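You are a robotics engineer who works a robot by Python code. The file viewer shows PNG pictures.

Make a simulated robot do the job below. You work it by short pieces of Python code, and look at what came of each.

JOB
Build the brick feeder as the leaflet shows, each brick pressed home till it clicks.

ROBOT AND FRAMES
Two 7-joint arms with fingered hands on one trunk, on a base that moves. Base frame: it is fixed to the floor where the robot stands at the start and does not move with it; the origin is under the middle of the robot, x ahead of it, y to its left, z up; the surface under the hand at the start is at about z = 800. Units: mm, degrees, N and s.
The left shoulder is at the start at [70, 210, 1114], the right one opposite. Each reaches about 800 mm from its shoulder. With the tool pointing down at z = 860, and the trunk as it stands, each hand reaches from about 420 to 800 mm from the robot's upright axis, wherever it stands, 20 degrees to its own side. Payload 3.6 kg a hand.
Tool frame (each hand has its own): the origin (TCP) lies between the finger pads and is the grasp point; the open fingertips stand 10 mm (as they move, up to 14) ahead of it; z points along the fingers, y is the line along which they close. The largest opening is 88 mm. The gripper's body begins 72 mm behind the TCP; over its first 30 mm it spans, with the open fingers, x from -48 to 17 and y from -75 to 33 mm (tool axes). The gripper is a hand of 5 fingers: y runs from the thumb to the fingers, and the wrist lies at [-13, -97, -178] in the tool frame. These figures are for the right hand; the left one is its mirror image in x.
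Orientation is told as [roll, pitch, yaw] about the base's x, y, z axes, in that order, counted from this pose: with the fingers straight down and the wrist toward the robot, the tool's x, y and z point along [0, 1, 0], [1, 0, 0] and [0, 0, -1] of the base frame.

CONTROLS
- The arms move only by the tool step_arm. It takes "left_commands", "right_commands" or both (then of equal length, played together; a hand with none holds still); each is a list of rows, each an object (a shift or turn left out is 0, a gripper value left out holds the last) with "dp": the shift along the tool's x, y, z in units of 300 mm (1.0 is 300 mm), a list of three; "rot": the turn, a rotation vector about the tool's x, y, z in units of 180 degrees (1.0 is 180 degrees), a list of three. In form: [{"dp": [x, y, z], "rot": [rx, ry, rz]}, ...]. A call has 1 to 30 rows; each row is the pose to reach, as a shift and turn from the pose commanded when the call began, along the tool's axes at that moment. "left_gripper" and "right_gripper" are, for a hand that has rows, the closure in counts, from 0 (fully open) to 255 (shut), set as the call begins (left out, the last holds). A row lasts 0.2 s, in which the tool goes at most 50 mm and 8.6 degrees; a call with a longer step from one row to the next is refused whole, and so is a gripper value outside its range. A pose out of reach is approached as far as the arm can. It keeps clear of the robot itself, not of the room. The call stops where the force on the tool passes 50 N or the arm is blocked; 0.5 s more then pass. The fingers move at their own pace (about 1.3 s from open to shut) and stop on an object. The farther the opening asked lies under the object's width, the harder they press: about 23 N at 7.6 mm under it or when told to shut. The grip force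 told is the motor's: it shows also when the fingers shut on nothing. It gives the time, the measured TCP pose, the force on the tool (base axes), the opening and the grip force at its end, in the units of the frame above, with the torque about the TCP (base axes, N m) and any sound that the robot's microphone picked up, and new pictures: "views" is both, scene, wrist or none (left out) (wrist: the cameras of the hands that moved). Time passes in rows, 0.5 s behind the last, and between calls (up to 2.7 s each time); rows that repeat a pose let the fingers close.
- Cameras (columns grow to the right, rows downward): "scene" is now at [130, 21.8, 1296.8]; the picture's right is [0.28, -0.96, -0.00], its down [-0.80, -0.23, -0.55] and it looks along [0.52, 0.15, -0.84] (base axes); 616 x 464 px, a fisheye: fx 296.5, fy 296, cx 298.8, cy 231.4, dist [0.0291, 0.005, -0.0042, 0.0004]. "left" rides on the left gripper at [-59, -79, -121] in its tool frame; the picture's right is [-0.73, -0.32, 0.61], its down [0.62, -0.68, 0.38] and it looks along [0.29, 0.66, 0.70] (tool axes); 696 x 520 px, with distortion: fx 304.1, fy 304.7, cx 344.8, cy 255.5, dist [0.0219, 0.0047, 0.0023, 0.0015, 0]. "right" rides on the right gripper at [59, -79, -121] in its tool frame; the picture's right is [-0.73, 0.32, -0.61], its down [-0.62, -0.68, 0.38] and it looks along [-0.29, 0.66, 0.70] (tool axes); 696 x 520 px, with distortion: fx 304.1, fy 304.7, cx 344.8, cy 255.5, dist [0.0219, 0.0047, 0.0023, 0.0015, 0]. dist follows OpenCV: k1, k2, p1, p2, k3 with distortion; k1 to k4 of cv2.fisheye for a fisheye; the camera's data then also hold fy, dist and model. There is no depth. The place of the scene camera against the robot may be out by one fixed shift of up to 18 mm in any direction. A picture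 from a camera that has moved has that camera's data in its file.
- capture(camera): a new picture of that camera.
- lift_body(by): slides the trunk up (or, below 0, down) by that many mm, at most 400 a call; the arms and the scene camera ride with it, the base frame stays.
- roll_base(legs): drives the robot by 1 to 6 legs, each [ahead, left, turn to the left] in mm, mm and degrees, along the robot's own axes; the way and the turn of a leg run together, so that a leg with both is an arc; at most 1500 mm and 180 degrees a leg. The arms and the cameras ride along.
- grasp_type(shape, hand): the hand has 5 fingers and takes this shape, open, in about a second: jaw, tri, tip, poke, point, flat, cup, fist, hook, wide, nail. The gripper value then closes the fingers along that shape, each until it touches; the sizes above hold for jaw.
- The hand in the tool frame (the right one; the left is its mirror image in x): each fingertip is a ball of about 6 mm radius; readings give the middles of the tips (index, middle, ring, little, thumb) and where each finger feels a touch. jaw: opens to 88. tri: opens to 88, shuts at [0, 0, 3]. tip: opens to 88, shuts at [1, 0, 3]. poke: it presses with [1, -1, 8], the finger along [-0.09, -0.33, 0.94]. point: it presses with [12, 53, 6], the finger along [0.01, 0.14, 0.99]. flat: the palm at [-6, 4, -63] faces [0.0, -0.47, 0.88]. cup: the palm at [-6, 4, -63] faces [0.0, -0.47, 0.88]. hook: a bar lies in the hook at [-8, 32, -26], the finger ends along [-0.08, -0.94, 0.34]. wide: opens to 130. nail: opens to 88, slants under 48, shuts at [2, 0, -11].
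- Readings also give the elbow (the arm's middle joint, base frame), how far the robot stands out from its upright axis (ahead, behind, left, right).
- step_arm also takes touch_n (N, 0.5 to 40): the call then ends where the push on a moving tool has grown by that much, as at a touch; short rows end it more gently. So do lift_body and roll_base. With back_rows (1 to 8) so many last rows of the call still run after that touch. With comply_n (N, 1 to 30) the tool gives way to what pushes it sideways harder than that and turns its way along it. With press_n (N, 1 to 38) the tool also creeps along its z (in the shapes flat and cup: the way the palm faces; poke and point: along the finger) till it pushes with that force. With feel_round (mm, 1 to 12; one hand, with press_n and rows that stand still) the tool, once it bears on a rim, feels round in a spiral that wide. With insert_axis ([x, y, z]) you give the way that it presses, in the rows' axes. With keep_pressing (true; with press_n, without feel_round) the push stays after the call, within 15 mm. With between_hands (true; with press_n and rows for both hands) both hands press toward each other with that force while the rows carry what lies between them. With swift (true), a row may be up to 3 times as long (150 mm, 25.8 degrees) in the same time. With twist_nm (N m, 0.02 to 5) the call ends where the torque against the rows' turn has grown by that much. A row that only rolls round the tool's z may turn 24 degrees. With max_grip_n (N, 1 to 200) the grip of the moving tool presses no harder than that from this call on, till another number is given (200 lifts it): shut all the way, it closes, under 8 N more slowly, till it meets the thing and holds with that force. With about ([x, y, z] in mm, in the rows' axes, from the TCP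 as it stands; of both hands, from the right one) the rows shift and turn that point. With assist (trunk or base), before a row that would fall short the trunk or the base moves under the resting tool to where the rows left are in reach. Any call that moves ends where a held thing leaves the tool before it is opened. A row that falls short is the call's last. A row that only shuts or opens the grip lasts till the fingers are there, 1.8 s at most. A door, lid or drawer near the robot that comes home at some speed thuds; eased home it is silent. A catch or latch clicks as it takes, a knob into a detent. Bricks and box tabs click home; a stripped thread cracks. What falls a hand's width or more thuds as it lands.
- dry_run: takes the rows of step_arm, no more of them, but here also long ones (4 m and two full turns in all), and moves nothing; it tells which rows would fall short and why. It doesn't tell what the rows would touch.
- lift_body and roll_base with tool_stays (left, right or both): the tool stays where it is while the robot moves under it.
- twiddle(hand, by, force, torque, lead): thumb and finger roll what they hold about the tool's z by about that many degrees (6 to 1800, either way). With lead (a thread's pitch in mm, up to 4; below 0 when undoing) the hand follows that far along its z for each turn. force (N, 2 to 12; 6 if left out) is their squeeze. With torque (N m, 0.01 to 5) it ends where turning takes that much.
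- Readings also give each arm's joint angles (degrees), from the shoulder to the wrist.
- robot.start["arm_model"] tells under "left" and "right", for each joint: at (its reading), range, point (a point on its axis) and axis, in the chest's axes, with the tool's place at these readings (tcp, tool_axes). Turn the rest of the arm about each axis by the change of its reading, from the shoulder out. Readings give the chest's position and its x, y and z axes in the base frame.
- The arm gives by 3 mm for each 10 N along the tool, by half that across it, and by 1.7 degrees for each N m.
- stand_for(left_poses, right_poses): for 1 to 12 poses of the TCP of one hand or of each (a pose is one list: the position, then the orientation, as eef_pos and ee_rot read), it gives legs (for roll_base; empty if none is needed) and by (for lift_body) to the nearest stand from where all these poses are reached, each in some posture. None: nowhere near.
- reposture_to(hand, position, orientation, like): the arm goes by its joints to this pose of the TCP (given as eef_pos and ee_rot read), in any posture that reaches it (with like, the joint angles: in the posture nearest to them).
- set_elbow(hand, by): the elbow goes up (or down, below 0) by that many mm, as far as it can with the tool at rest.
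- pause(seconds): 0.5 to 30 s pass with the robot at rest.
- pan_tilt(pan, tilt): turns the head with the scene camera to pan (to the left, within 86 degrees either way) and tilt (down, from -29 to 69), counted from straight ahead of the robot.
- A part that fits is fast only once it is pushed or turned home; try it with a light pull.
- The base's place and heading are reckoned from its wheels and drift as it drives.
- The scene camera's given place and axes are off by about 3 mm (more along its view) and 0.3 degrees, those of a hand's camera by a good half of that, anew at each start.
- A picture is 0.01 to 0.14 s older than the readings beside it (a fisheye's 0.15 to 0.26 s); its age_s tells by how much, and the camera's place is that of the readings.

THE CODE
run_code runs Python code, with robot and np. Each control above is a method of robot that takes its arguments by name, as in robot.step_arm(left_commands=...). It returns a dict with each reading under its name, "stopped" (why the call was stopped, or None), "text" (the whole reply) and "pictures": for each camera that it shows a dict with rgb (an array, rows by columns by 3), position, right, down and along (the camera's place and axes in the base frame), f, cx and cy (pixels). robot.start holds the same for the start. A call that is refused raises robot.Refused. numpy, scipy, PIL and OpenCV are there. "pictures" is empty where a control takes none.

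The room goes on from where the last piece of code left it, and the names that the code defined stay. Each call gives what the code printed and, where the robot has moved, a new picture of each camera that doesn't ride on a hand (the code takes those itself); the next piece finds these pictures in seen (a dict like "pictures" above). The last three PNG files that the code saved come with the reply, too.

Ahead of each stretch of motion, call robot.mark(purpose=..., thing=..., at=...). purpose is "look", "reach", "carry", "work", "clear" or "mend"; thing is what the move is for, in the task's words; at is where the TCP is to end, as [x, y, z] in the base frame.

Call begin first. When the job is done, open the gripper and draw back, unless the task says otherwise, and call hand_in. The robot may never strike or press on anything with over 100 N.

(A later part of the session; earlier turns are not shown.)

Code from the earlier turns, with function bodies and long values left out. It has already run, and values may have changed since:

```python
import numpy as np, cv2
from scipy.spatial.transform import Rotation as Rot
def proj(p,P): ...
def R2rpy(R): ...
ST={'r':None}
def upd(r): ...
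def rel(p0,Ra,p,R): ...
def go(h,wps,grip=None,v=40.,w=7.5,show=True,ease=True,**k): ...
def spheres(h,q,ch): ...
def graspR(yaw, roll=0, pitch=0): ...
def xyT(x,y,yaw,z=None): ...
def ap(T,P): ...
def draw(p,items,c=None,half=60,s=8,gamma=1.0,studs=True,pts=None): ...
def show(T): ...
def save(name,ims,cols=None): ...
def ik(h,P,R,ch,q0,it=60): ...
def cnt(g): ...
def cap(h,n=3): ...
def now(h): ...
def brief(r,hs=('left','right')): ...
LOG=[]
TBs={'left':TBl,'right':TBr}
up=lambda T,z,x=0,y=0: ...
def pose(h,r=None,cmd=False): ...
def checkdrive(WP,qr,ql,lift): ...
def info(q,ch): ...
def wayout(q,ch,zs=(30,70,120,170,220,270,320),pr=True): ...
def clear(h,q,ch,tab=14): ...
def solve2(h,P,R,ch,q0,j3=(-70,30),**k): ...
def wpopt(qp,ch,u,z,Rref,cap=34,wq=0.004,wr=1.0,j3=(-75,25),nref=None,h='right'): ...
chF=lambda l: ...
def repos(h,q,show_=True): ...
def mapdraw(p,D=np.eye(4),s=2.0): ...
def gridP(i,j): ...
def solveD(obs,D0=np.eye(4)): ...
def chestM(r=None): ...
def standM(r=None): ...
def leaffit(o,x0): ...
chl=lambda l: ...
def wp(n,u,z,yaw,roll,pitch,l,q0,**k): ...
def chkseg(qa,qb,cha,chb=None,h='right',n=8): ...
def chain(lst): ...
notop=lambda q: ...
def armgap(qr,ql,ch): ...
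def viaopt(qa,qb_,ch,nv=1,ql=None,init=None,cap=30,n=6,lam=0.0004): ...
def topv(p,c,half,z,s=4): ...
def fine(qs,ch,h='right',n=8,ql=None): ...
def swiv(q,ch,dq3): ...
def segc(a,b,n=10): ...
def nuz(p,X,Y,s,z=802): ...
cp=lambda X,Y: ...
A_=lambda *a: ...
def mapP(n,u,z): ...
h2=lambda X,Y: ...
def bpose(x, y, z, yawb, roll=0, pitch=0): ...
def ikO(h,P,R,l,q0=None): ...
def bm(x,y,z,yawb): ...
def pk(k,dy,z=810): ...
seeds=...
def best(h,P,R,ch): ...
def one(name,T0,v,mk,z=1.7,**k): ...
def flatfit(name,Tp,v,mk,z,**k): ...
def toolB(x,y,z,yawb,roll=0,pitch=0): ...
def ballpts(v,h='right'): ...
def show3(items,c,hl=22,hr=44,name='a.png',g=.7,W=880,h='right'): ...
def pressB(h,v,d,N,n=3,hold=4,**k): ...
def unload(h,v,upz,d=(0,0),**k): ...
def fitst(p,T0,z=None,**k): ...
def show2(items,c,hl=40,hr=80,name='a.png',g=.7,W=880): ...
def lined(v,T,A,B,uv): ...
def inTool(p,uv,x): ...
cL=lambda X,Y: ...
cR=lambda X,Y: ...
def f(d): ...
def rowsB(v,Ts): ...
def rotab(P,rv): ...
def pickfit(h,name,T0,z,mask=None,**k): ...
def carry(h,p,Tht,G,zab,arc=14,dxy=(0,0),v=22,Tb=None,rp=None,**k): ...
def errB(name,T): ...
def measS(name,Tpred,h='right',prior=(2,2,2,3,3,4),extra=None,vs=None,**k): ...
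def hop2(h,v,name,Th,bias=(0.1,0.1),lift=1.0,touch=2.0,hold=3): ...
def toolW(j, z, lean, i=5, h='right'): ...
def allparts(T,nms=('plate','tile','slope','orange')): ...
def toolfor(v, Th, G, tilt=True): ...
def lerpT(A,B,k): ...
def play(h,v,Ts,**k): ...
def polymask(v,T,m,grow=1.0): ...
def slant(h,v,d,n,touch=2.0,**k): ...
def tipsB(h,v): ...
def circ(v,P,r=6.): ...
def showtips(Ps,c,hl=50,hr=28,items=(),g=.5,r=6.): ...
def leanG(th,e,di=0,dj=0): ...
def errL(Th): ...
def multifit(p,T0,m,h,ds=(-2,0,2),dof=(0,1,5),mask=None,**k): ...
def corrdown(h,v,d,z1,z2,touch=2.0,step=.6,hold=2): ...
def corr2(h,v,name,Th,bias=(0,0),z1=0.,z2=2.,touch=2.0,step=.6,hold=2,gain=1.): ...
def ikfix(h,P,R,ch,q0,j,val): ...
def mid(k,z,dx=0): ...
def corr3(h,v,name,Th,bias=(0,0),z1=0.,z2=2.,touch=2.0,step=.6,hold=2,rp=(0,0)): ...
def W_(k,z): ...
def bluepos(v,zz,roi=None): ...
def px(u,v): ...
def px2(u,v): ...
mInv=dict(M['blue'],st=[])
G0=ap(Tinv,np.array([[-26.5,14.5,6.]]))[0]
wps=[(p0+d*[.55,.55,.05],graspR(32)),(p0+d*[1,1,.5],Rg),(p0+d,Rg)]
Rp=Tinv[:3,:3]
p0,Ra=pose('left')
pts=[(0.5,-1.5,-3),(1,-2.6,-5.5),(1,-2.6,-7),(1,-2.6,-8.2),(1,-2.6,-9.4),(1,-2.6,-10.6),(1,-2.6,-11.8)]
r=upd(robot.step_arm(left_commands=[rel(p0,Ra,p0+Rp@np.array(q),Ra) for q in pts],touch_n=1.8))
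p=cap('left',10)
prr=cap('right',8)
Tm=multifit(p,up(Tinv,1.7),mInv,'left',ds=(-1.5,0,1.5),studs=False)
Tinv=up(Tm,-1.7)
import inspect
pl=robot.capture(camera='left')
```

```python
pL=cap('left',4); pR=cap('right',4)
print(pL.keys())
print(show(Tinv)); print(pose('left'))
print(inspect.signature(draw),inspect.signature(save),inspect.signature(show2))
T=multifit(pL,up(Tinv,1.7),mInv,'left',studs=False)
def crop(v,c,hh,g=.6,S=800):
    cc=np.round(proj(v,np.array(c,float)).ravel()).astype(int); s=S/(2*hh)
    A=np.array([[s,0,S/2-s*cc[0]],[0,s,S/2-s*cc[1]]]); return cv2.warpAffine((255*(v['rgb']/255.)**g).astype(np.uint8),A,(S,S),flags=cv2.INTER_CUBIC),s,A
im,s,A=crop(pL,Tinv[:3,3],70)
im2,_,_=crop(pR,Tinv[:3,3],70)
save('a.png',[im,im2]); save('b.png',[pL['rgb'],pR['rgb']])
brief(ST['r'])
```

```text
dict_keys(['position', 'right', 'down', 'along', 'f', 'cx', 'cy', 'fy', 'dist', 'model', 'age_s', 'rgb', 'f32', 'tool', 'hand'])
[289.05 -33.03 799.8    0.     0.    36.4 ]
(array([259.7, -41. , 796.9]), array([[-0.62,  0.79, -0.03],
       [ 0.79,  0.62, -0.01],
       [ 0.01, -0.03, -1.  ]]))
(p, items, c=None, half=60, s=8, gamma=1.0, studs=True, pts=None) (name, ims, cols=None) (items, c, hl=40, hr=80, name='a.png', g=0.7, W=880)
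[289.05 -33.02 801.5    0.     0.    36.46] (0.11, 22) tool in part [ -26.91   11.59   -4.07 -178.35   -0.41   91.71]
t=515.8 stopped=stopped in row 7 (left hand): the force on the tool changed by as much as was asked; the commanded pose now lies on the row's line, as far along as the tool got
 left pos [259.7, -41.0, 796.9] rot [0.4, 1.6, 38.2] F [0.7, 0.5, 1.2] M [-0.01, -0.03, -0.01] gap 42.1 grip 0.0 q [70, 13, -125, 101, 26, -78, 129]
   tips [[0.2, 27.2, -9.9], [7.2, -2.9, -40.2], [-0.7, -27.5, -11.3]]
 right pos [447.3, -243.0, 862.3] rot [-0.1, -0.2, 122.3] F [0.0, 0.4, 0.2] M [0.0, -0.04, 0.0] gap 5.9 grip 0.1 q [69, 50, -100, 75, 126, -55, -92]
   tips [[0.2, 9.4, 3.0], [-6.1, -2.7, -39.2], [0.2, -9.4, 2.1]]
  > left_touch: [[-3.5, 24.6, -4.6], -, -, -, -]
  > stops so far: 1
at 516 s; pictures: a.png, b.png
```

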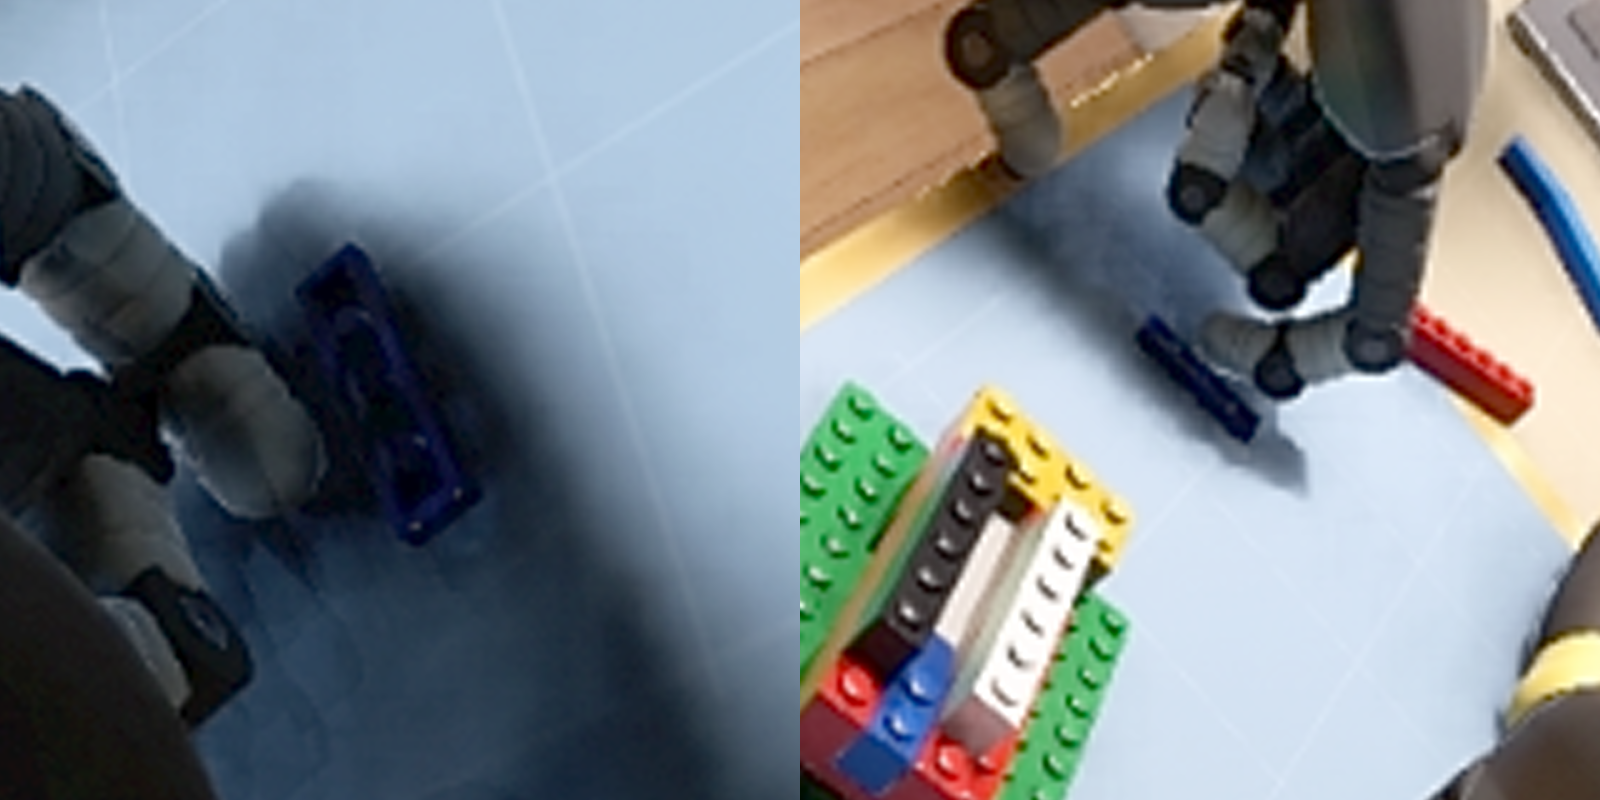

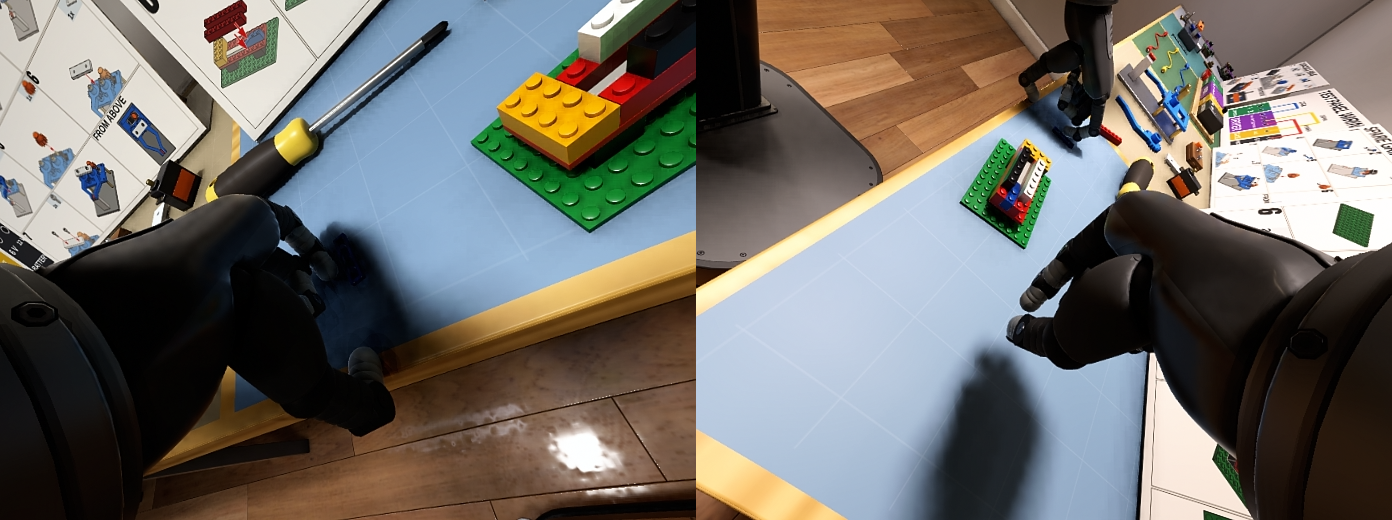

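```python
p0,Ra=pose('left')
qs=[(0,-2.3,.2),(0,-4.5,.3),(0,-6.5,1.4),(0,-8.5,2.6),(0,-10.5,3.8),(0,-12.5,4.9),(0,-14.5,5.3),(0,-16.5,5.6)]
endp=p0+Tinv[:3,:3]@np.array(qs[-1])
robot.mark(purpose='mend',thing='blue 1x4 plate',at=[float(x) for x in endp])
rows=[rel(p0,Ra,p0+Tinv[:3,:3]@np.array(q),Ra) for q in qs]
r=upd(robot.step_arm(left_commands=rows)); brief(r,('left',))
pL=cap('left',3); pR=cap('right',3)
c=ap(Tinv,np.array([[0,-8,3.]]))[0]
im,s,A=crop(pL,c,70); im2,_,_=crop(pR,c,50)
save('a.png',[im,im2])
```

```text
t=517.9 stopped=None
 left pos [269.7, -54.9, 802.0] rot [0.4, 1.7, 38.2] F [0.8, -0.7, 0.1] M [-0.01, -0.04, 0.01] gap 42.0 grip 0.1 q [69, 11, -124, 100, 27, -79, 128]
   tips [[-0.2, 26.7, -10.3], [7.2, -2.9, -40.2], [-0.7, -27.5, -11.3]]
  > stops so far: 1
at 518 s; pictures: scene, a.png
```

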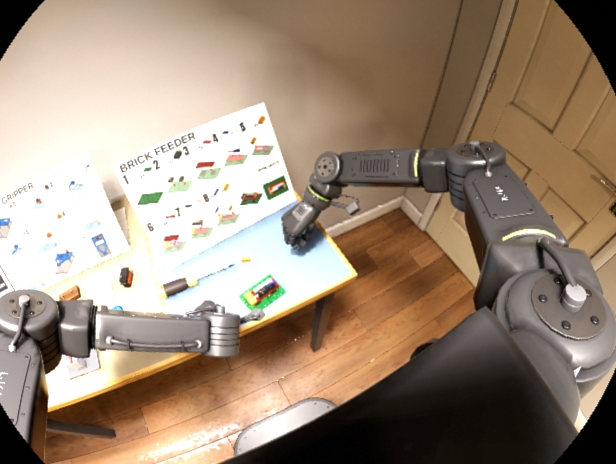

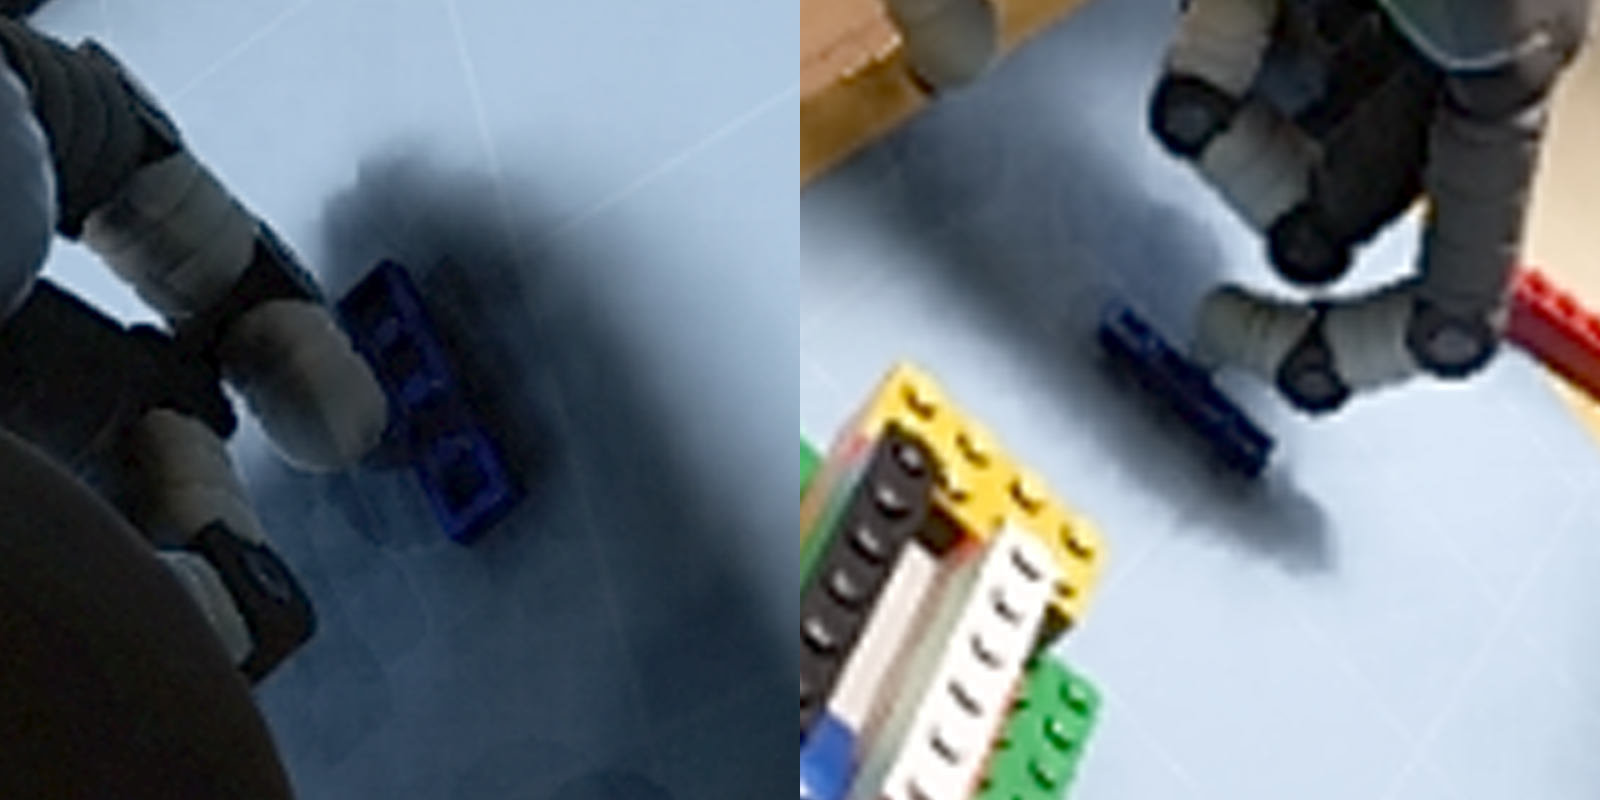

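```python
T1=multifit(pL,up(Tinv@xyT(0,-9,0,0),1.7),mInv,'left',studs=False,ds=(-3,0,3))
print(show(np.linalg.inv(Tinv)@T1))
import re
for t in LOG:
    if 'nail' in t:
        L=t.split('\n'); d={l.split(':')[0]:l for l in L}
        for h in ('left','right'):
            if 'nail' in d.get(h+'_shape','') and (h+'_touch') in d:
                print(d.get('time'),h,d[h+'_finger_gap'].split(':')[1],d[h+'_grasp_force'].split(':')[1],d[h+'_wrist_force'].split(':')[1],d[h+'_eef_pos'].split(':')[1],d[h+'_ee_rot'].split(':')[1],'\n    ',d[h+'_fingertips'][:200],'\n    ',d[h+'_touch'])
print(LOG[-1])
```

```text
-, -, [-1.9, -17.1, -5.0]]
time: 112.8 right  26.0  4.9  [-0.9, -0.6, -0.7]  [370.8, -137.7, 810.3]  [12.8, 0.1, 43.9] 
     right_fingertips: [[2.4, 19.2, -10.4], [-7.0, -3.1, -48.3], [-21.2, -5.4, -53.1], [-31.1, -4.6, -58.0], [1.5, -21.5, -11.5]] 
     right_touch: [[-2.8, 15.2, -6.5], -, -, -, [-1.8, -17.3, -4.8]]
time: 116.0 right  25.9  5.5  [0.5, 1.0, 1.7]  [370.8, -137.2, 811.2]  [12.8, 0.0, 44.3] 
     right_fingertips: [[2.4, 19.2, -10.4], [-7.0, -3.1, -48.3], [-21.2, -5.4, -53.1], [-31.1, -4.6, -58.0], [1.5, -21.5, -11.5]] 
     right_touch: [[-2.4, 14.4, -5.8], -, -, -, [-0.7, -17.0, -5.1]]
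time: 170.2 right  17.8  0.0  [-0.3, -0.3, 2.8]  [544.0, 237.5, 795.2]  [18.0, 0.1, 104.7] 
     right_fingertips: [[1.7, 13.3, -10.5], [-7.4, -2.9, -39.2], [-20.5, -6.1, -46.2], [-30.2, -6.6, -52.2], [1.7, -15.5, -11.8]] 
     right_touch: [[-2.4, 9.7, -6.8], -, -, -, [-2.1, -12.3, -5.6]]
time: 172.2 right  4.1  5.0  [-0.2, -0.4, 2.5]  [545.1, 237.4, 795.5]  [18.0, 0.1, 104.7] 
     right_fingertips: [[2.3, 6.1, -10.7], [-7.6, -2.5, -45.9], [-21.1, -5.9, -50.8], [-29.8, -7.0, -56.2], [2.3, -11.4, -12.4]] 
     right_touch: [[1.5, 1.6, -6.1], -, -, -, [-0.5, -5.7, -6.0]]
time: 173.1 right  3.4  3.4  [-0.1, -0.2, 0.0]  [542.4, 236.9, 808.6]  [18.0, 0.1, 104.7] 
     right_fingertips: [[3.0, 6.1, -9.6], [-7.6, -2.5, -45.9], [-20.8, -3.3, -52.6], [-30.1, -6.2, -57.3], [2.3, -11.4, -12.4]] 
     right_touch: [[-0.3, 1.6, -5.6], -, -, -, [-0.9, -6.0, -5.8]]
time: 174.7 right  3.3  3.0  [-1.0, -0.1, 0.5]  [582.6, 251.1, 810.1]  [17.2, 0.1, 108.5] 
     right_fingertips: [[3.0, 6.1, -9.6], [-7.2, -3.4, -44.3], [-20.6, -5.2, -50.9], [-31.0, -5.4, -55.7], [2.2, -10.0, -12.3]] 
     right_touch: [[0.4, 1.5, -6.1], -, -, -, [-0.8, -6.2, -5.4]]
time: 176.1 right  1.4  3.3  [0.1, 0.5, 0.9]  [649.6, 252.1, 822.4]  [0.2, 0.2, 112.5] 
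     right_fingertips: [[3.0, 6.1, -9.6], [-6.5, -2.6, -46.0], [-21.0, -5.4, -52.3], [-30.7, -5.6, -56.2], [3.5, -9.4, -10.7]] 
     right_touch: [[0.0, 1.3, -5.3], -, -, -, [-1.2, -5.7, -4.7]]
time: 177.8 right  1.4  2.8  [-0.1, -0.5, -0.9]  [649.9, 253.1, 910.9]  [0.2, 0.2, 112.5] 
     right_fingertips: [[2.7, 4.9, -9.9], [-7.2, -2.5, -44.1], [-21.9, -4.1, -52.2], [-30.7, -5.6, -56.2], [2.4, -9.7, -11.2]] 
     right_touch: [[-0.5, 1.9, -5.1], -, -, -, [-1.0, -6.7, -5.0]]
time: 297.7 right  24.6  5.0  [0.2, 0.5, 2.8]  [341.2, -31.0, 797.4]  [0.1, -0.2, 56.4] 
     right_fingertips: [[2.5, 14.6, -9.6], [-6.6, -1.8, -48.1], [-20.8, -3.6, -54.2], [-30.9, -5.3, -58.4], [1.9, -25.3, -11.3]] 
     right_touch: [[-0.9, 10.7, -5.0], -, -, -, [-2.5, -20.9, -5.3]]
time: 298.6 right  24.1  5.3  [-0.3, -0.1, 0.5]  [342.3, -33.2, 805.5]  [0.1, -0.1, 56.4] 
     right_fingertips: [[2.5, 14.6, -9.6], [-6.6, -1.8, -48.1], [-20.8, -3.6, -54.2], [-30.9, -5.3, -58.4], [1.9, -25.3, -11.3]] 
     right_touch: [[-0.5, 11.2, -5.4], -, -, -, [-2.4, -20.5, -4.0]]
time: 301.5 right  11.7  5.1  [0.3, 0.5, 0.2]  [341.0, -142.3, 829.8]  [0.2, -0.1, 121.0] 
     right_fingertips: [[3.3, 4.4, -11.7], [-6.6, -1.8, -48.1], [-20.8, -3.6, -54.2], [-30.9, -5.3, -58.4], [1.0, -17.9, -11.8]] 
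     right_touch: [-, -, -, -, [-0.7, -14.7, -6.1]]
time: 302.7 right  0.0  4.8  [0.5, -0.6, 0.0]  [341.7, -150.7, 818.4]  [0.3, -0.1, 124.9] 
     right_fingertips: [[3.7, -1.6, -11.7], [-6.8, -2.6, -47.9], [-20.8, -3.6, -54.2], [-30.9, -5.3, -58.4], [2.5, -11.0, -11.8]] 
     right_touch: [-, -, -, -, [0.8, -7.0, -7.9]]
time: 305.1 right  0.0  5.2  [0.4, -0.2, 0.5]  [345.9, -151.8, 818.2]  [0.1, -0.1, 123.3] 
     right_fingertips: [[4.1, -0.8, -12.3], [-6.8, -2.6, -47.9], [-20.8, -3.6, -54.2], [-30.9, -5.3, -58.4], [1.8, -9.7, -12.6]] 
     right_touch: [-, -, -, -, [0.9, -29.1, -10.1]]
time: 307.2 right  12.6  0.0  [-0.6, 0.8, 1.0]  [345.8, -154.2, 819.2]  [0.1, -0.2, 123.3] 
     right_fingertips: [[2.3, 12.5, -10.5], [-7.1, -3.7, -39.9], [-20.8, -5.7, -46.2], [-30.7, -7.1, -52.2], [1.9, -14.9, -11.7]] 
     right_touch: [-, -, -, -, [0.1, -12.9, -6.6]]
time: 309.4 right  12.7  0.1  [0.5, -0.4, 0.9]  [343.3, -152.4, 817.4]  [0.3, 6.5, 126.0] 
     right_fingertips: [[1.7, 11.4, -11.1], [-7.1, -3.7, -39.9], [-20.8, -5.7, -46.2], [-30.7, -7.1, -52.2], [0.9, -12.2, -11.1]] 
     right_touch: [[4.4, 8.6, -5.0], -, -, -, [2.2, -9.0, -4.8]]
time: 311.1 right  26.1  5.3  [0.9, 0.0, 0.4]  [342.9, -152.1, 816.4]  [0.3, 6.5, 126.0] 
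     right_fingertips: [[1.2, 20.3, -10.0], [-7.3, -2.8, -46.6], [-20.6, -5.7, -52.6], [-30.0, -6.2, -56.9], [2.3, -19.5, -11.0]] 
     right_touch: [[-1.2, 15.9, -5.2], -, -, -, [3.0, -15.1, -4.6]]
time: 312.2 right  26.0  5.2  [0.4, 0.6, 4.6]  [342.9, -151.7, 816.0]  [0.2, 6.4, 126.0] 
     right_fingertips: [[2.0, 18.8, -10.2], [-7.0, -2.6, -47.4], [-21.5, -4.8, -53.8], [-30.4, -5.0, -57.9], [2.3, -19.5, -11.0]] 
     right_touch: [[-1.6, 15.8, -5.8], -, -, -, [3.4, -14.3, -5.1]]
time: 314.3 right  38.7  0.0  [-0.1, 0.8, 2.9]  [343.0, -151.4, 816.2]  [0.3, 6.6, 126.0] 
     right_fingertips: [[0.7, 25.4, -9.8], [-7.0, -2.6, -47.4], [-21.5, -4.8, -53.8], [-30.4, -5.0, -57.9], [0.4, -25.9, -10.8]] 
     right_touch: [[1.2, 26.6, -4.3], -, -, -, [1.8, -36.1, -7.8]]
time: 505.2 left  39.0  0.0  [-0.7, -0.4, 0.7]  [317.8, 11.2, 797.0]  [0.2, 0.0, 4.2] 
     left_fingertips: [[-1.4, 25.1, -10.3], [6.6, -2.9, -39.0], [20.5, -5.0, -46.7], [30.9, -6.8, -51.3], [-0.9, -26.0, -11.0]] 
     left_touch: [[-3.6, 23.3, -4.2], -, -, -, -]
time: 506.8 left  40.3  0.0  [-0.9, 0.2, 1.5]  [317.2, 13.6, 795.3]  [0.2, 0.0, 4.2] 
     left_fingertips: [[-0.7, 25.9, -11.6], [6.6, -2.9, -39.0], [20.5, -5.0, -46.7], [30.9, -6.8, -51.3], [0.1, -26.1, -11.2]] 
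     left_touch: [[-3.5, 23.2, -4.5], -, -, -, -]
time: 508.8 left  26.5  4.9  [0.0, -0.2, 2.7]  [316.8, 13.6, 795.7]  [0.2, 0.1, 4.2] 
     left_fingertips: [[-1.4, 19.9, -10.0], [6.9, -3.0, -47.2], [21.1, -4.9, -52.2], [31.1, -5.9, -56.4], [-0.8, -21.6, -10.8]] 
     left_touch: [[0.3, 15.0, -6.0], -, -, -, [-0.6, -16.5, -5.7]]
time: 509.7 left  25.4  4.6  [-0.1, -0.4, 0.6]  [316.9, 12.3, 811.3]  [0.2, 0.1, 4.2] 
     left_fingertips: [[-2.5, 18.1, -9.8], [6.9, -3.0, -47.2], [20.8, -5.2, -54.1], [31.0, -5.6, -58.0], [-0.8, -21.6, -10.8]] 
     left_touch: [[1.7, 14.5, -4.9], -, -, -, [1.7, -16.0, -5.1]]
time: 515.8 left  42.1  0.0  [0.7, 0.5, 1.2]  [259.7, -41.0, 796.9]  [0.4, 1.6, 38.2] 
     left_fingertips: [[0.2, 27.2, -9.9], [7.2, -2.9, -40.2], [21.2, -5.7, -46.8], [31.2, -6.8, -52.7], [-0.7, -27.5, -11.3]] 
     left_touch: [[-3.5, 24.6, -4.6], -, -, -, -]
time: 515.8 left  42.1  0.0  [0.7, 0.5, 1.2]  [259.7, -41.0, 796.9]  [0.4, 1.6, 38.2] 
     left_fingertips: [[0.2, 27.2, -9.9], [7.2, -2.9, -40.2], [21.2, -5.7, -46.8], [31.2, -6.8, -52.7], [-0.7, -27.5, -11.3]] 
     left_touch: [[-3.5, 24.6, -4.6], -, -, -, -]
time: 517.9
left_eef_pos: [269.7, -54.9, 802.0]
left_ee_rot: [0.4, 1.7, 38.2]
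left_wrist_force: [0.8, -0.7, 0.1]
left_moment: [-0.01, -0.04, 0.01]
left_finger_gap: 42.0
left_grasp_force: 0.1
left_shape: nail
left_fingertips: [[-0.2, 26.7, -10.3], [7.2, -2.9, -40.2], [21.2, -5.7, -46.8], [31.2, -6.8, -52.7], [-0.7, -27.5, -11.3]]
left_joint angles: [69.3, 11.0, -123.5, 99.9, 27.4, -79.2, 127.6]
left_elbow: [112.7, 129.7, 1144.3]
right_eef_pos: [447.2, -243.0, 862.5]
right_ee_rot: [-0.1, -0.2, 122.3]
right_wrist_force: [-0.1, 0.9, 0.2]
right_moment: [0.02, 0.0, 0.02]
right_finger_gap: 5.9
right_grasp_force: 0.0
right_shape: tip
right_fingertips: [[0.2, 9.4, 3.0], [-6.1, -2.7, -39.2], [-20.8, -6.1, -45.7], [-29.9, -6.8, -51.7], [0.2, -9.4, 2.1]]
right_joint angles: [69.0, 50.2, -99.9, 75.2, 126.0, -54.7, -92.2]
right_elbow: [333.4, -506.7, 1185.3]
left joints allow a turn about the tool's z of: [360.0, -70.0]
trunk travel left (down, up): [-803.0, 137.0]
robot x, y, heading: [-96.2, -243.1, 25.9]
stands out: [556.0, 267.0, 309.0, 495.0]
chest position: [-92.7, -241.3, 1265.9]
chest axes: [[0.9006, 0.4346, -0.0029], [-0.4346, 0.9006, 0.0011], [0.0031, 0.0003, 1.0]]
head pan, tilt: [-28.1, 52.0]
stops so far: 1
at 518 s; pictures: none, as the robot has not moved
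```

```python
print('plate',show(T1), show(np.linalg.inv(Tinv)@T1))
seenl=set()
for t in LOG:
    L=t.split('\n'); d={l.split(':')[0]:l.split(':',1)[1] for l in L if ':' in l}
    if 'tip' in d.get('left_shape',''):
        f=eval(d['left_fingertips']); k=(tuple(f[0]),tuple(f[4]))
        if k not in seenl and float(d['left_finger_gap'])>20: seenl.add(k); print(d['time'],d['left_finger_gap'],d['left_grasp_force'],f[0],f[4])
```

```text
plate [295.26 -40.54 801.5    0.     0.    38.03] [ 0.54 -9.73  1.7   0.    0.    1.63]
 84.6  29.2  0.0 [-0.1, 20.8, 3.0] [-0.6, -21.6, 2.6]
 362.6  23.0  0.1 [0.0, 19.0, 3.8] [-0.3, -18.9, 3.2]
 434.3  62.9  0.1 [0.2, 36.9, 3.1] [0.1, -39.1, 2.1]
 438.9  42.6  6.2 [-0.2, 26.4, 3.1] [-0.1, -29.7, 2.0]
 444.4  41.3  6.6 [0.1, 25.8, 3.9] [-0.1, -29.7, 2.0]
 448.1  41.3  7.0 [0.1, 25.8, 3.9] [-1.4, -29.3, 2.9]
 449.4  41.3  6.6 [0.1, 25.8, 3.9] [0.5, -30.6, 3.3]
 451.4  41.5  6.8 [-0.7, 25.4, 2.0] [-1.2, -29.7, 4.0]
 455.7  53.0  0.1 [0.1, 31.9, 3.1] [0.0, -33.1, 3.8]
 463.1  60.6  0.1 [0.1, 37.3, 3.4] [-0.8, -38.6, 2.9]
 471.3  41.5  6.9 [-0.1, 25.0, 4.2] [-0.1, -29.1, 2.2]
 474.6  63.2  0.0 [0.5, 37.6, 3.8] [0.7, -38.3, 3.7]
 478.5  44.6  6.6 [0.4, 27.7, 4.6] [0.2, -29.8, 3.1]
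 482.7  42.1  7.1 [-0.9, 27.0, 3.5] [-0.9, -28.8, 3.1]
 484.2  42.0  7.0 [0.0, 26.9, 3.7] [0.7, -27.6, 2.2]
 486.2  41.7  6.3 [0.7, 26.4, 2.6] [-0.5, -29.6, 1.9]
 487.3  42.0  7.3 [0.3, 26.4, 3.1] [-0.5, -29.6, 1.9]
 490.6  52.6  0.1 [0.5, 31.9, 2.9] [-1.1, -32.6, 2.1]
 499.7  58.7  0.0 [0.0, 35.9, 3.3] [0.1, -37.4, 2.6]
at 518 s; pictures: none, as the robot has not moved
```

```python
Tinv=up(T1,-1.7); print(show(Tinv))
am=robot.start['arm_model']['left']
try:
    print([j['range'] for j in am['joints']])
except Exception as e: print(am.keys() if hasattr(am,'keys') else am)
def leanR(yaw,phi,roll=0,pitch=0):
    ax=np.array([np.cos(np.radians(yaw)),np.sin(np.radians(yaw)),0])
    return Rot.from_rotvec(-np.radians(phi)*ax).as_matrix()@graspR(yaw,roll,pitch)
ch=chl(155); q0=np.array(ST['r']['left_joint angles'])
P=Tinv[:3,3]+[0,0,9]
print(np.round(leanR(38,30),2), np.round(R2rpy(leanR(38,30)),1))
for sg in (-1,1):
    q=q0.copy()
    for phi in range(0,81,10):
        o=ik('left',P,leanR(38,sg*phi),ch,q); q=o[0]; print(sg*phi,np.round(q).astype(int).tolist(),[np.round(x,1) for x in o[1:]])
```

```text
[295.26 -40.54 799.8    0.     0.    38.03]
dict_keys(['at', 'range', 'point', 'axis', 'slides', 'tcp', 'tool_axes'])
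[[-0.53  0.79  0.31]
 [ 0.68  0.62 -0.39]
 [-0.5   0.   -0.87]] [-30.   0.  38.]
0 [76, 7, -132, 101, 32, -77, 137] [np.float64(4.1)]
-10 [80, -2, -137, 95, 45, -78, 134] [np.float64(3.5)]
-20 [81, -10, -139, 88, 56, -80, 126] [np.float64(1.4)]
-30 [79, -16, -142, 80, 65, -83, 117] [np.float64(-2.2)]
-40 [76, -22, -145, 69, 71, -88, 107] [np.float64(-7.0)]
-50 [70, -26, -148, 56, 74, -94, 96] [np.float64(-12.9)]
-60 [59, -30, -150, 39, 70, -96, 82] [np.float64(-99.0)]
-70 [37, -38, -119, -1, 21, -95, 58] [np.float64(-99.0)]
-80 [36, -38, -121, -1, 18, -90, 52] [np.float64(-99.0)]
0 [76, 7, -132, 101, 32, -77, 137] [np.float64(4.1)]
10 [66, 18, -122, 105, 16, -76, 135] [np.float64(5.1)]
20 [40, 30, -92, 107, -3, -70, 117] [np.float64(11.0)]
30 [22, 33, -73, 107, -11, -57, 110] [np.float64(24.0)]
40 [12, 33, -63, 106, -16, -43, 111] [np.float64(38.0)]
50 [5, 32, -55, 102, -22, -29, 116] [np.float64(41.8)]
60 [-3, 27, -44, 97, -25, -13, 117] [np.float64(46.8)]
70 [-8, 22, -35, 91, -23, 3, 113] [np.float64(44.6)]
80 [-8, 18, -33, 82, -12, 17, 106] [np.float64(41.3)]
at 518 s; pictures: none, as the robot has not moved
```

```python
print(am['range']); print(seeds)
import time; t0=time.time()
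for h in ('left','right'):
  for lift in (155,285):
    ch=chl(lift); print(h,lift)
    for yaw in ((38,10,-20,-64) if h=='left' else (38,70,116)):
        print('  yaw',yaw,[(phi,int(best(h,P,leanR(yaw,phi),ch)[1])) for phi in (-75,-60,-45,-30,-15,0,15,30,45,60,75)])
print(time.time()-t0)
```

```text
[[-66.0, 170.0], [-23.0, 147.0], [-147.0, 147.0], [2.0, 144.0], [-164.0, 164.0], [-81.0, 81.0], [-172.0, 172.0]]
{'right': [[45, 30, -80, 85, 30, -45, 30], [20, 20, -20, 70, 0, -50, 0], [55, 40, -85, 90, 90, -45, -50], [40, 10, -70, 90, -20, -50, 80]], 'left': [[60, 38, -89, 86, 97, -44, -54], [20, 20, -20, 70, 0, -50, 0], [45, 30, -80, 85, 30, -45, 30], [40, 10, -70, 90, -20, -50, 80]]}
left 155
  yaw 38 [(-75, -99), (-60, -12), (-45, -6), (-30, -1), (-15, 4), (0, 9), (15, 16), (30, 30), (45, 39), (60, 46), (75, 47)]
  yaw 10 [(-75, -1), (-60, 3), (-45, 7), (-30, 11), (-15, 12), (0, 14), (15, 28), (30, 41), (45, 48), (60, 57), (75, 51)]
  yaw -20 [(-75, 20), (-60, 23), (-45, 25), (-30, 21), (-15, 20), (0, 35), (15, 45), (30, 54), (45, 46), (60, 38), (75, 17)]
  yaw -64 [(-75, 45), (-60, 41), (-45, 37), (-30, 38), (-15, 43), (0, 48), (15, 35), (30, 27), (45, 5), (60, -99), (75, -99)]
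left 285
  yaw 38 [(-75, -99), (-60, -99), (-45, -99), (-30, 5), (-15, 13), (0, 22), (15, 33), (30, 42), (45, 36), (60, 42), (75, 26)]
  yaw 10 [(-75, -99), (-60, -99), (-45, 9), (-30, 18), (-15, 26), (0, 34), (15, 46), (30, 48), (45, 47), (60, 34), (75, -99)]
  yaw -20 [(-75, -99), (-60, 19), (-45, 28), (-30, 34), (-15, 40), (0, 45), (15, 46), (30, 42), (45, 20), (60, -99), (75, -99)]
  yaw -64 [(-75, 36), (-60, 43), (-45, 47), (-30, 47), (-15, 46), (0, 41), (15, 31), (30, -99), (45, -99), (60, -99), (75, -99)]
right 155
  yaw 38 [(-75, 53), (-60, 58), (-45, 50), (-30, 43), (-15, 26), (0, 13), (15, 11), (30, 9), (45, 4), (60, 0), (75, -5)]
  yaw 70 [(-75, 15), (-60, 38), (-45, 44), (-30, 53), (-15, 49), (0, 34), (15, 20), (30, 20), (45, 24), (60, 21), (75, 18)]
  yaw 116 [(-75, -99), (-60, -99), (-45, -99), (-30, 23), (-15, 35), (0, 46), (15, 47), (30, 42), (45, 41), (60, 44), (75, 48)]
right 285
  yaw 38 [(-75, -99), (-60, 31), (-45, 42), (-30, 43), (-15, 40), (0, 32), (15, 23), (30, 14), (45, 2), (60, -99), (75, -99)]
  yaw 70 [(-75, -99), (-60, -99), (-45, -99), (-30, 36), (-15, 40), (0, 40), (15, 37), (30, 31), (45, 24), (60, 15), (75, -99)]
  yaw 116 [(-75, -99), (-60, -99), (-45, -99), (-30, -99), (-15, 16), (0, 34), (15, 40), (30, 42), (45, 42), (60, 39), (75, 32)]
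27.71887755393982
at 518 s; pictures: none, as the robot has not moved
```

```python
def topmap(v,z,x0=200,x1=480,y0=-220,y1=120,s=3,g=.7):
    # rows: x decreasing downward, cols: y decreasing rightward
    xs=np.arange(x1,x0,-1/s); ys=np.arange(y1,y0,-1/s); X,Y=np.meshgrid(xs,ys,indexing='ij')
    Pp=np.stack([X.ravel(),Y.ravel(),np.full(X.size,z)],1); uv=proj(v,Pp).reshape(X.shape+(2,)).astype(np.float32)
    im=cv2.remap((255*(v['rgb']/255.)**g).astype(np.uint8),uv[...,0],uv[...,1],cv2.INTER_CUBIC)
    for x in range(x0,x1+1,20):
        cv2.line(im,(0,int((x1-x)*s)),(8,int((x1-x)*s)),(255,0,0),1); cv2.putText(im,str(x),(10,int((x1-x)*s)+4),0,.4,(255,0,0),1)
        for y in range(y0,y1+1,20): cv2.circle(im,(int((y1-y)*s),int((x1-x)*s)),1,(255,0,0),-1)
    for y in range(y0,y1+1,20): cv2.putText(im,str(y),(int((y1-y)*s)-12,12),0,.4,(255,0,0),1)
    return im
save('a.png',[topmap(pL,799.8)]); save('b.png',[topmap(pR,798.5)])
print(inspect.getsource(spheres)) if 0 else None
print(show(TBs['left']),show(TBs['right']))
```

```text
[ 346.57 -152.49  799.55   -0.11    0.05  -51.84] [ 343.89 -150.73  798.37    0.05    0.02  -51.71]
at 518 s; pictures: a.png, b.png
```

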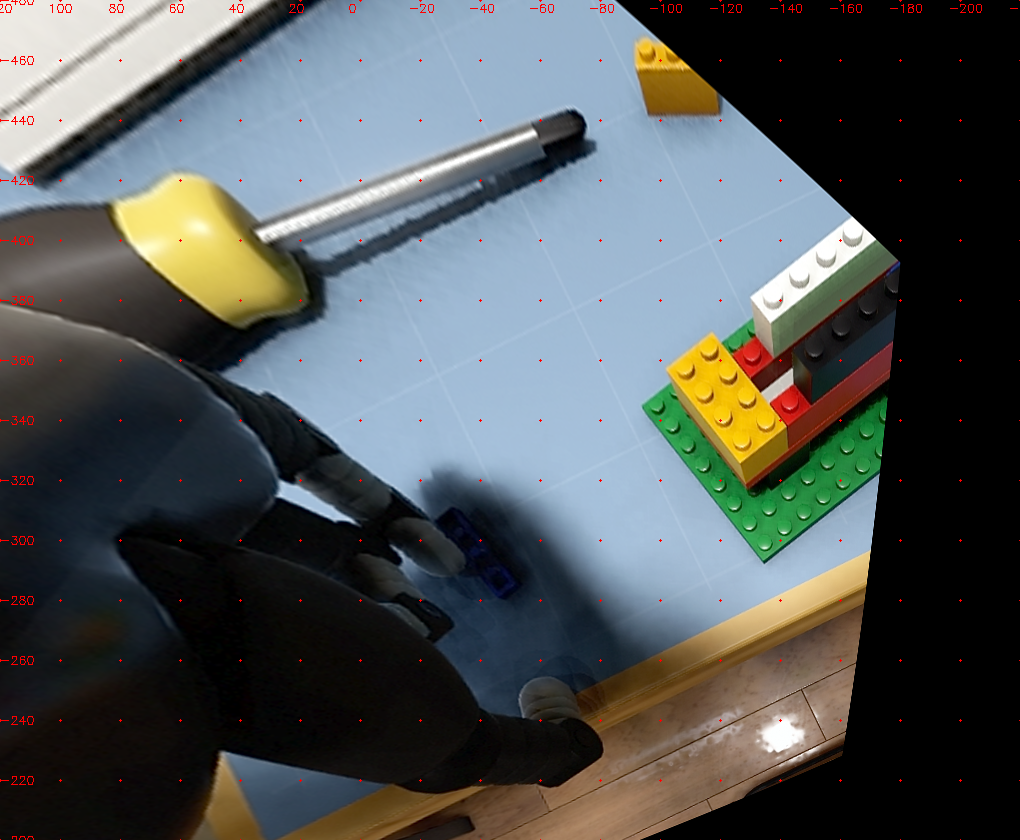

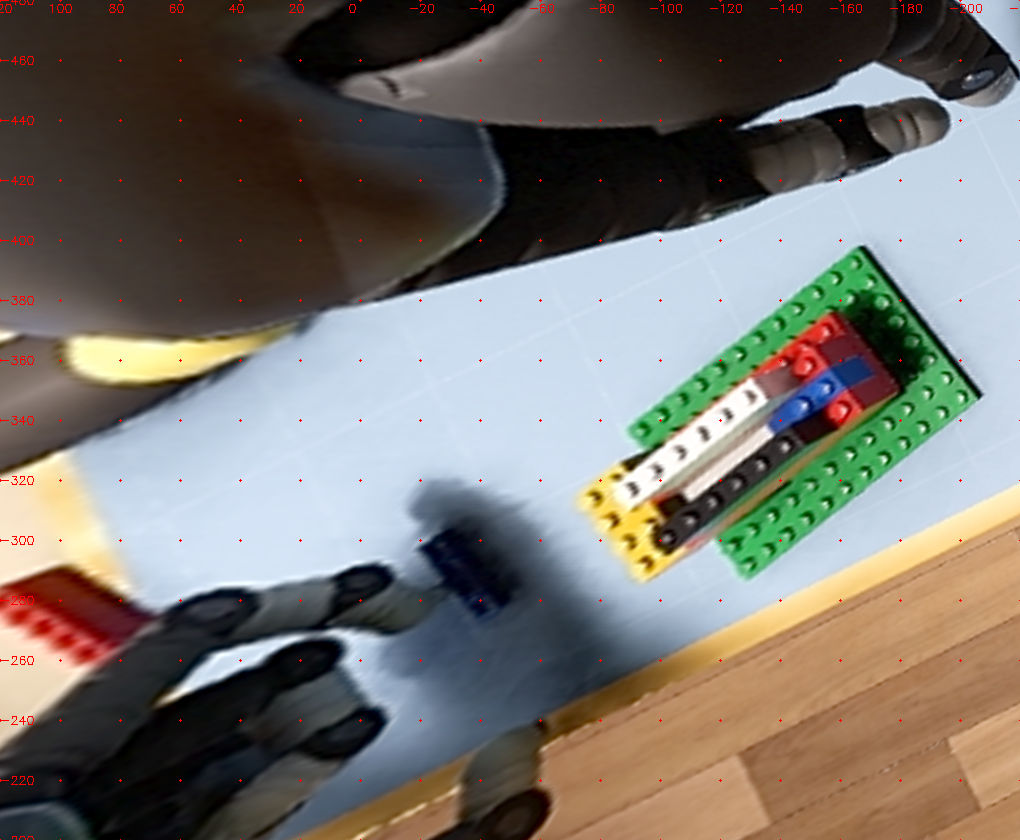

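```python
p0,Ra=pose('left'); off=p0-pL['tool'][:3,3]; print('off',off)
goal=ap(Tinv,np.array([[0.5,0,30.]]))[0]+off
robot.mark(purpose='mend',thing='blue 1x4 plate',at=[float(x) for x in ap(Tinv,np.array([[0.5,0,9.]]))[0]])
r=go('left',[(p0+[2,2,12],[0.3,1.2,38]),(goal,[0,0,38])],v=22)
r=upd(robot.grasp_type(shape='tip',hand='left'))
p0,Ra=pose('left')
rows=[rel(p0,Ra,p0+[0,0,-12*(i+1)/5],Ra) for i in range(5)]
r=upd(robot.step_arm(left_commands=rows,left_gripper=cnt(41),max_grip_n=2)); brief(r,('left',))
pL=cap('left',5); pR=cap('right',3)
T1=multifit(pL,up(Tinv,1.7),mInv,'left',studs=False,ds=(-1.5,0,1.5))
im,s,A=crop(pL,Tinv[:3,3],70); im2,_,_=crop(pR,Tinv[:3,3],50)
save('a.png',[im,im2])
```

```text
off [ 0.64 -0.5  -0.27]
t=520.0 stopped=None
 left pos [296.1, -38.8, 829.3] rot [-0.1, -0.1, 38.2] F [-0.2, -0.5, -0.9] M [0.02, 0.01, 0.03] gap 42.0 grip 0.0 q [73, 12, -122, 100, 30, -78, 125]
   tips [[-0.2, 26.7, -10.3], [7.2, -2.9, -40.2], [-0.7, -27.5, -11.3]]
  > stops so far: 1
t=522.5 stopped=None
 left pos [296.4, -38.8, 818.9] rot [-0.1, -0.1, 38.2] F [0.4, 0.4, -1.0] M [0.01, -0.05, 0.01] gap 42.1 grip 0.1 q [72, 12, -122, 98, 28, -77, 125]
   tips [[-0.3, 26.5, 2.8], [7.0, -3.1, -39.0], [-0.4, -29.0, 3.2]]
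  > stops so far: 1
[293.76 -41.09 801.5    0.     0.    39.39] (0.07, 22) tool in part [   3.58    0.12   16.16 -179.89    0.11   88.81]
at 523 s; pictures: scene, a.png
```

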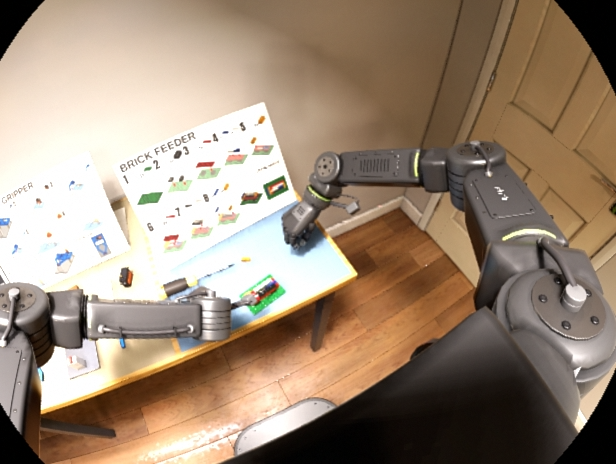

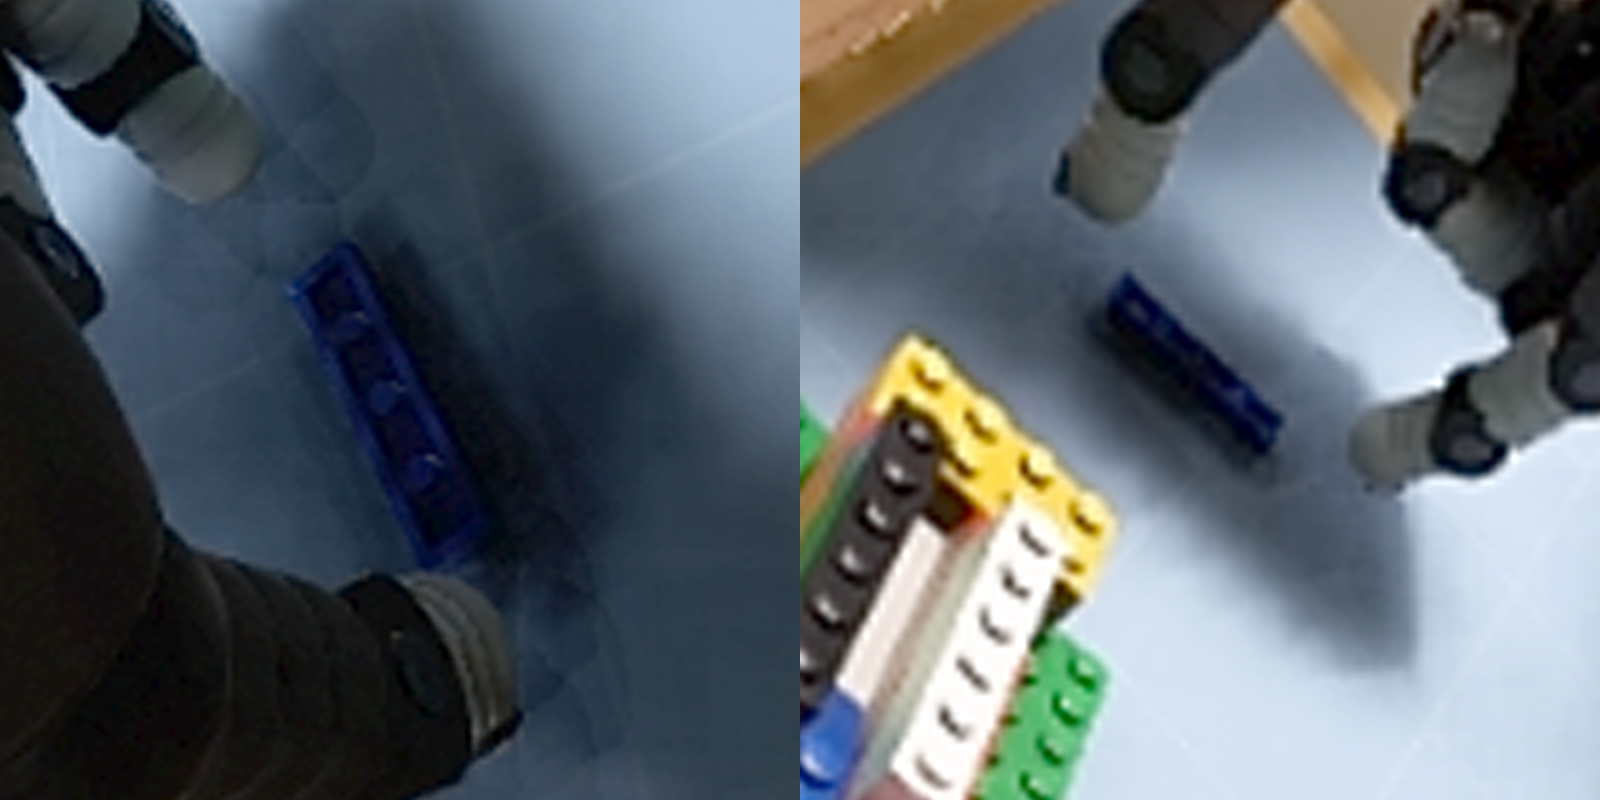

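```python
Tinv=up(T1,-1.7)
d=Tinv[:3,:3]@np.array([-2.2,-0.1,0])
p0,Ra=pose('left')
pts=[d*.6+[0,0,-2.5],d+[0,0,-5]]+[d+[0,0,-5-1.0*i] for i in range(1,9)]
r=upd(robot.step_arm(left_commands=[rel(p0,Ra,p0+q,Ra) for q in pts],touch_n=1.5)); brief(r,('left',))
pL=cap('left',5); pR=cap('right',3)
T1=multifit(pL,up(Tinv,1.7),mInv,'left',studs=False,ds=(-1.5,0,1.5))
im,s,A=crop(pL,Tinv[:3,3],70); im2,_,_=crop(pR,Tinv[:3,3],50)
save('a.png',[im,im2])
```

```text
t=524.4 stopped=stopped in row 7 (left hand): the force on the tool changed by as much as was asked; the commanded pose now lies on the row's line, as far along as the tool got
 left pos [295.3, -41.1, 809.5] rot [-0.1, 0.0, 38.2] F [0.2, -0.6, 0.0] M [0.0, -0.05, 0.0] gap 41.3 grip 0.1 q [71, 11, -122, 97, 28, -77, 125]
   tips [[-0.3, 26.5, 2.8], [7.0, -3.1, -39.0], [0.1, -28.4, 3.3]]
  > stops so far: 1
[292.22 -41.34 801.5    0.     0.    39.46] (0.06, 28) tool in part [   2.3    -0.7     8.48 -179.95    0.08   88.67]
at 524 s; pictures: scene, a.png
```

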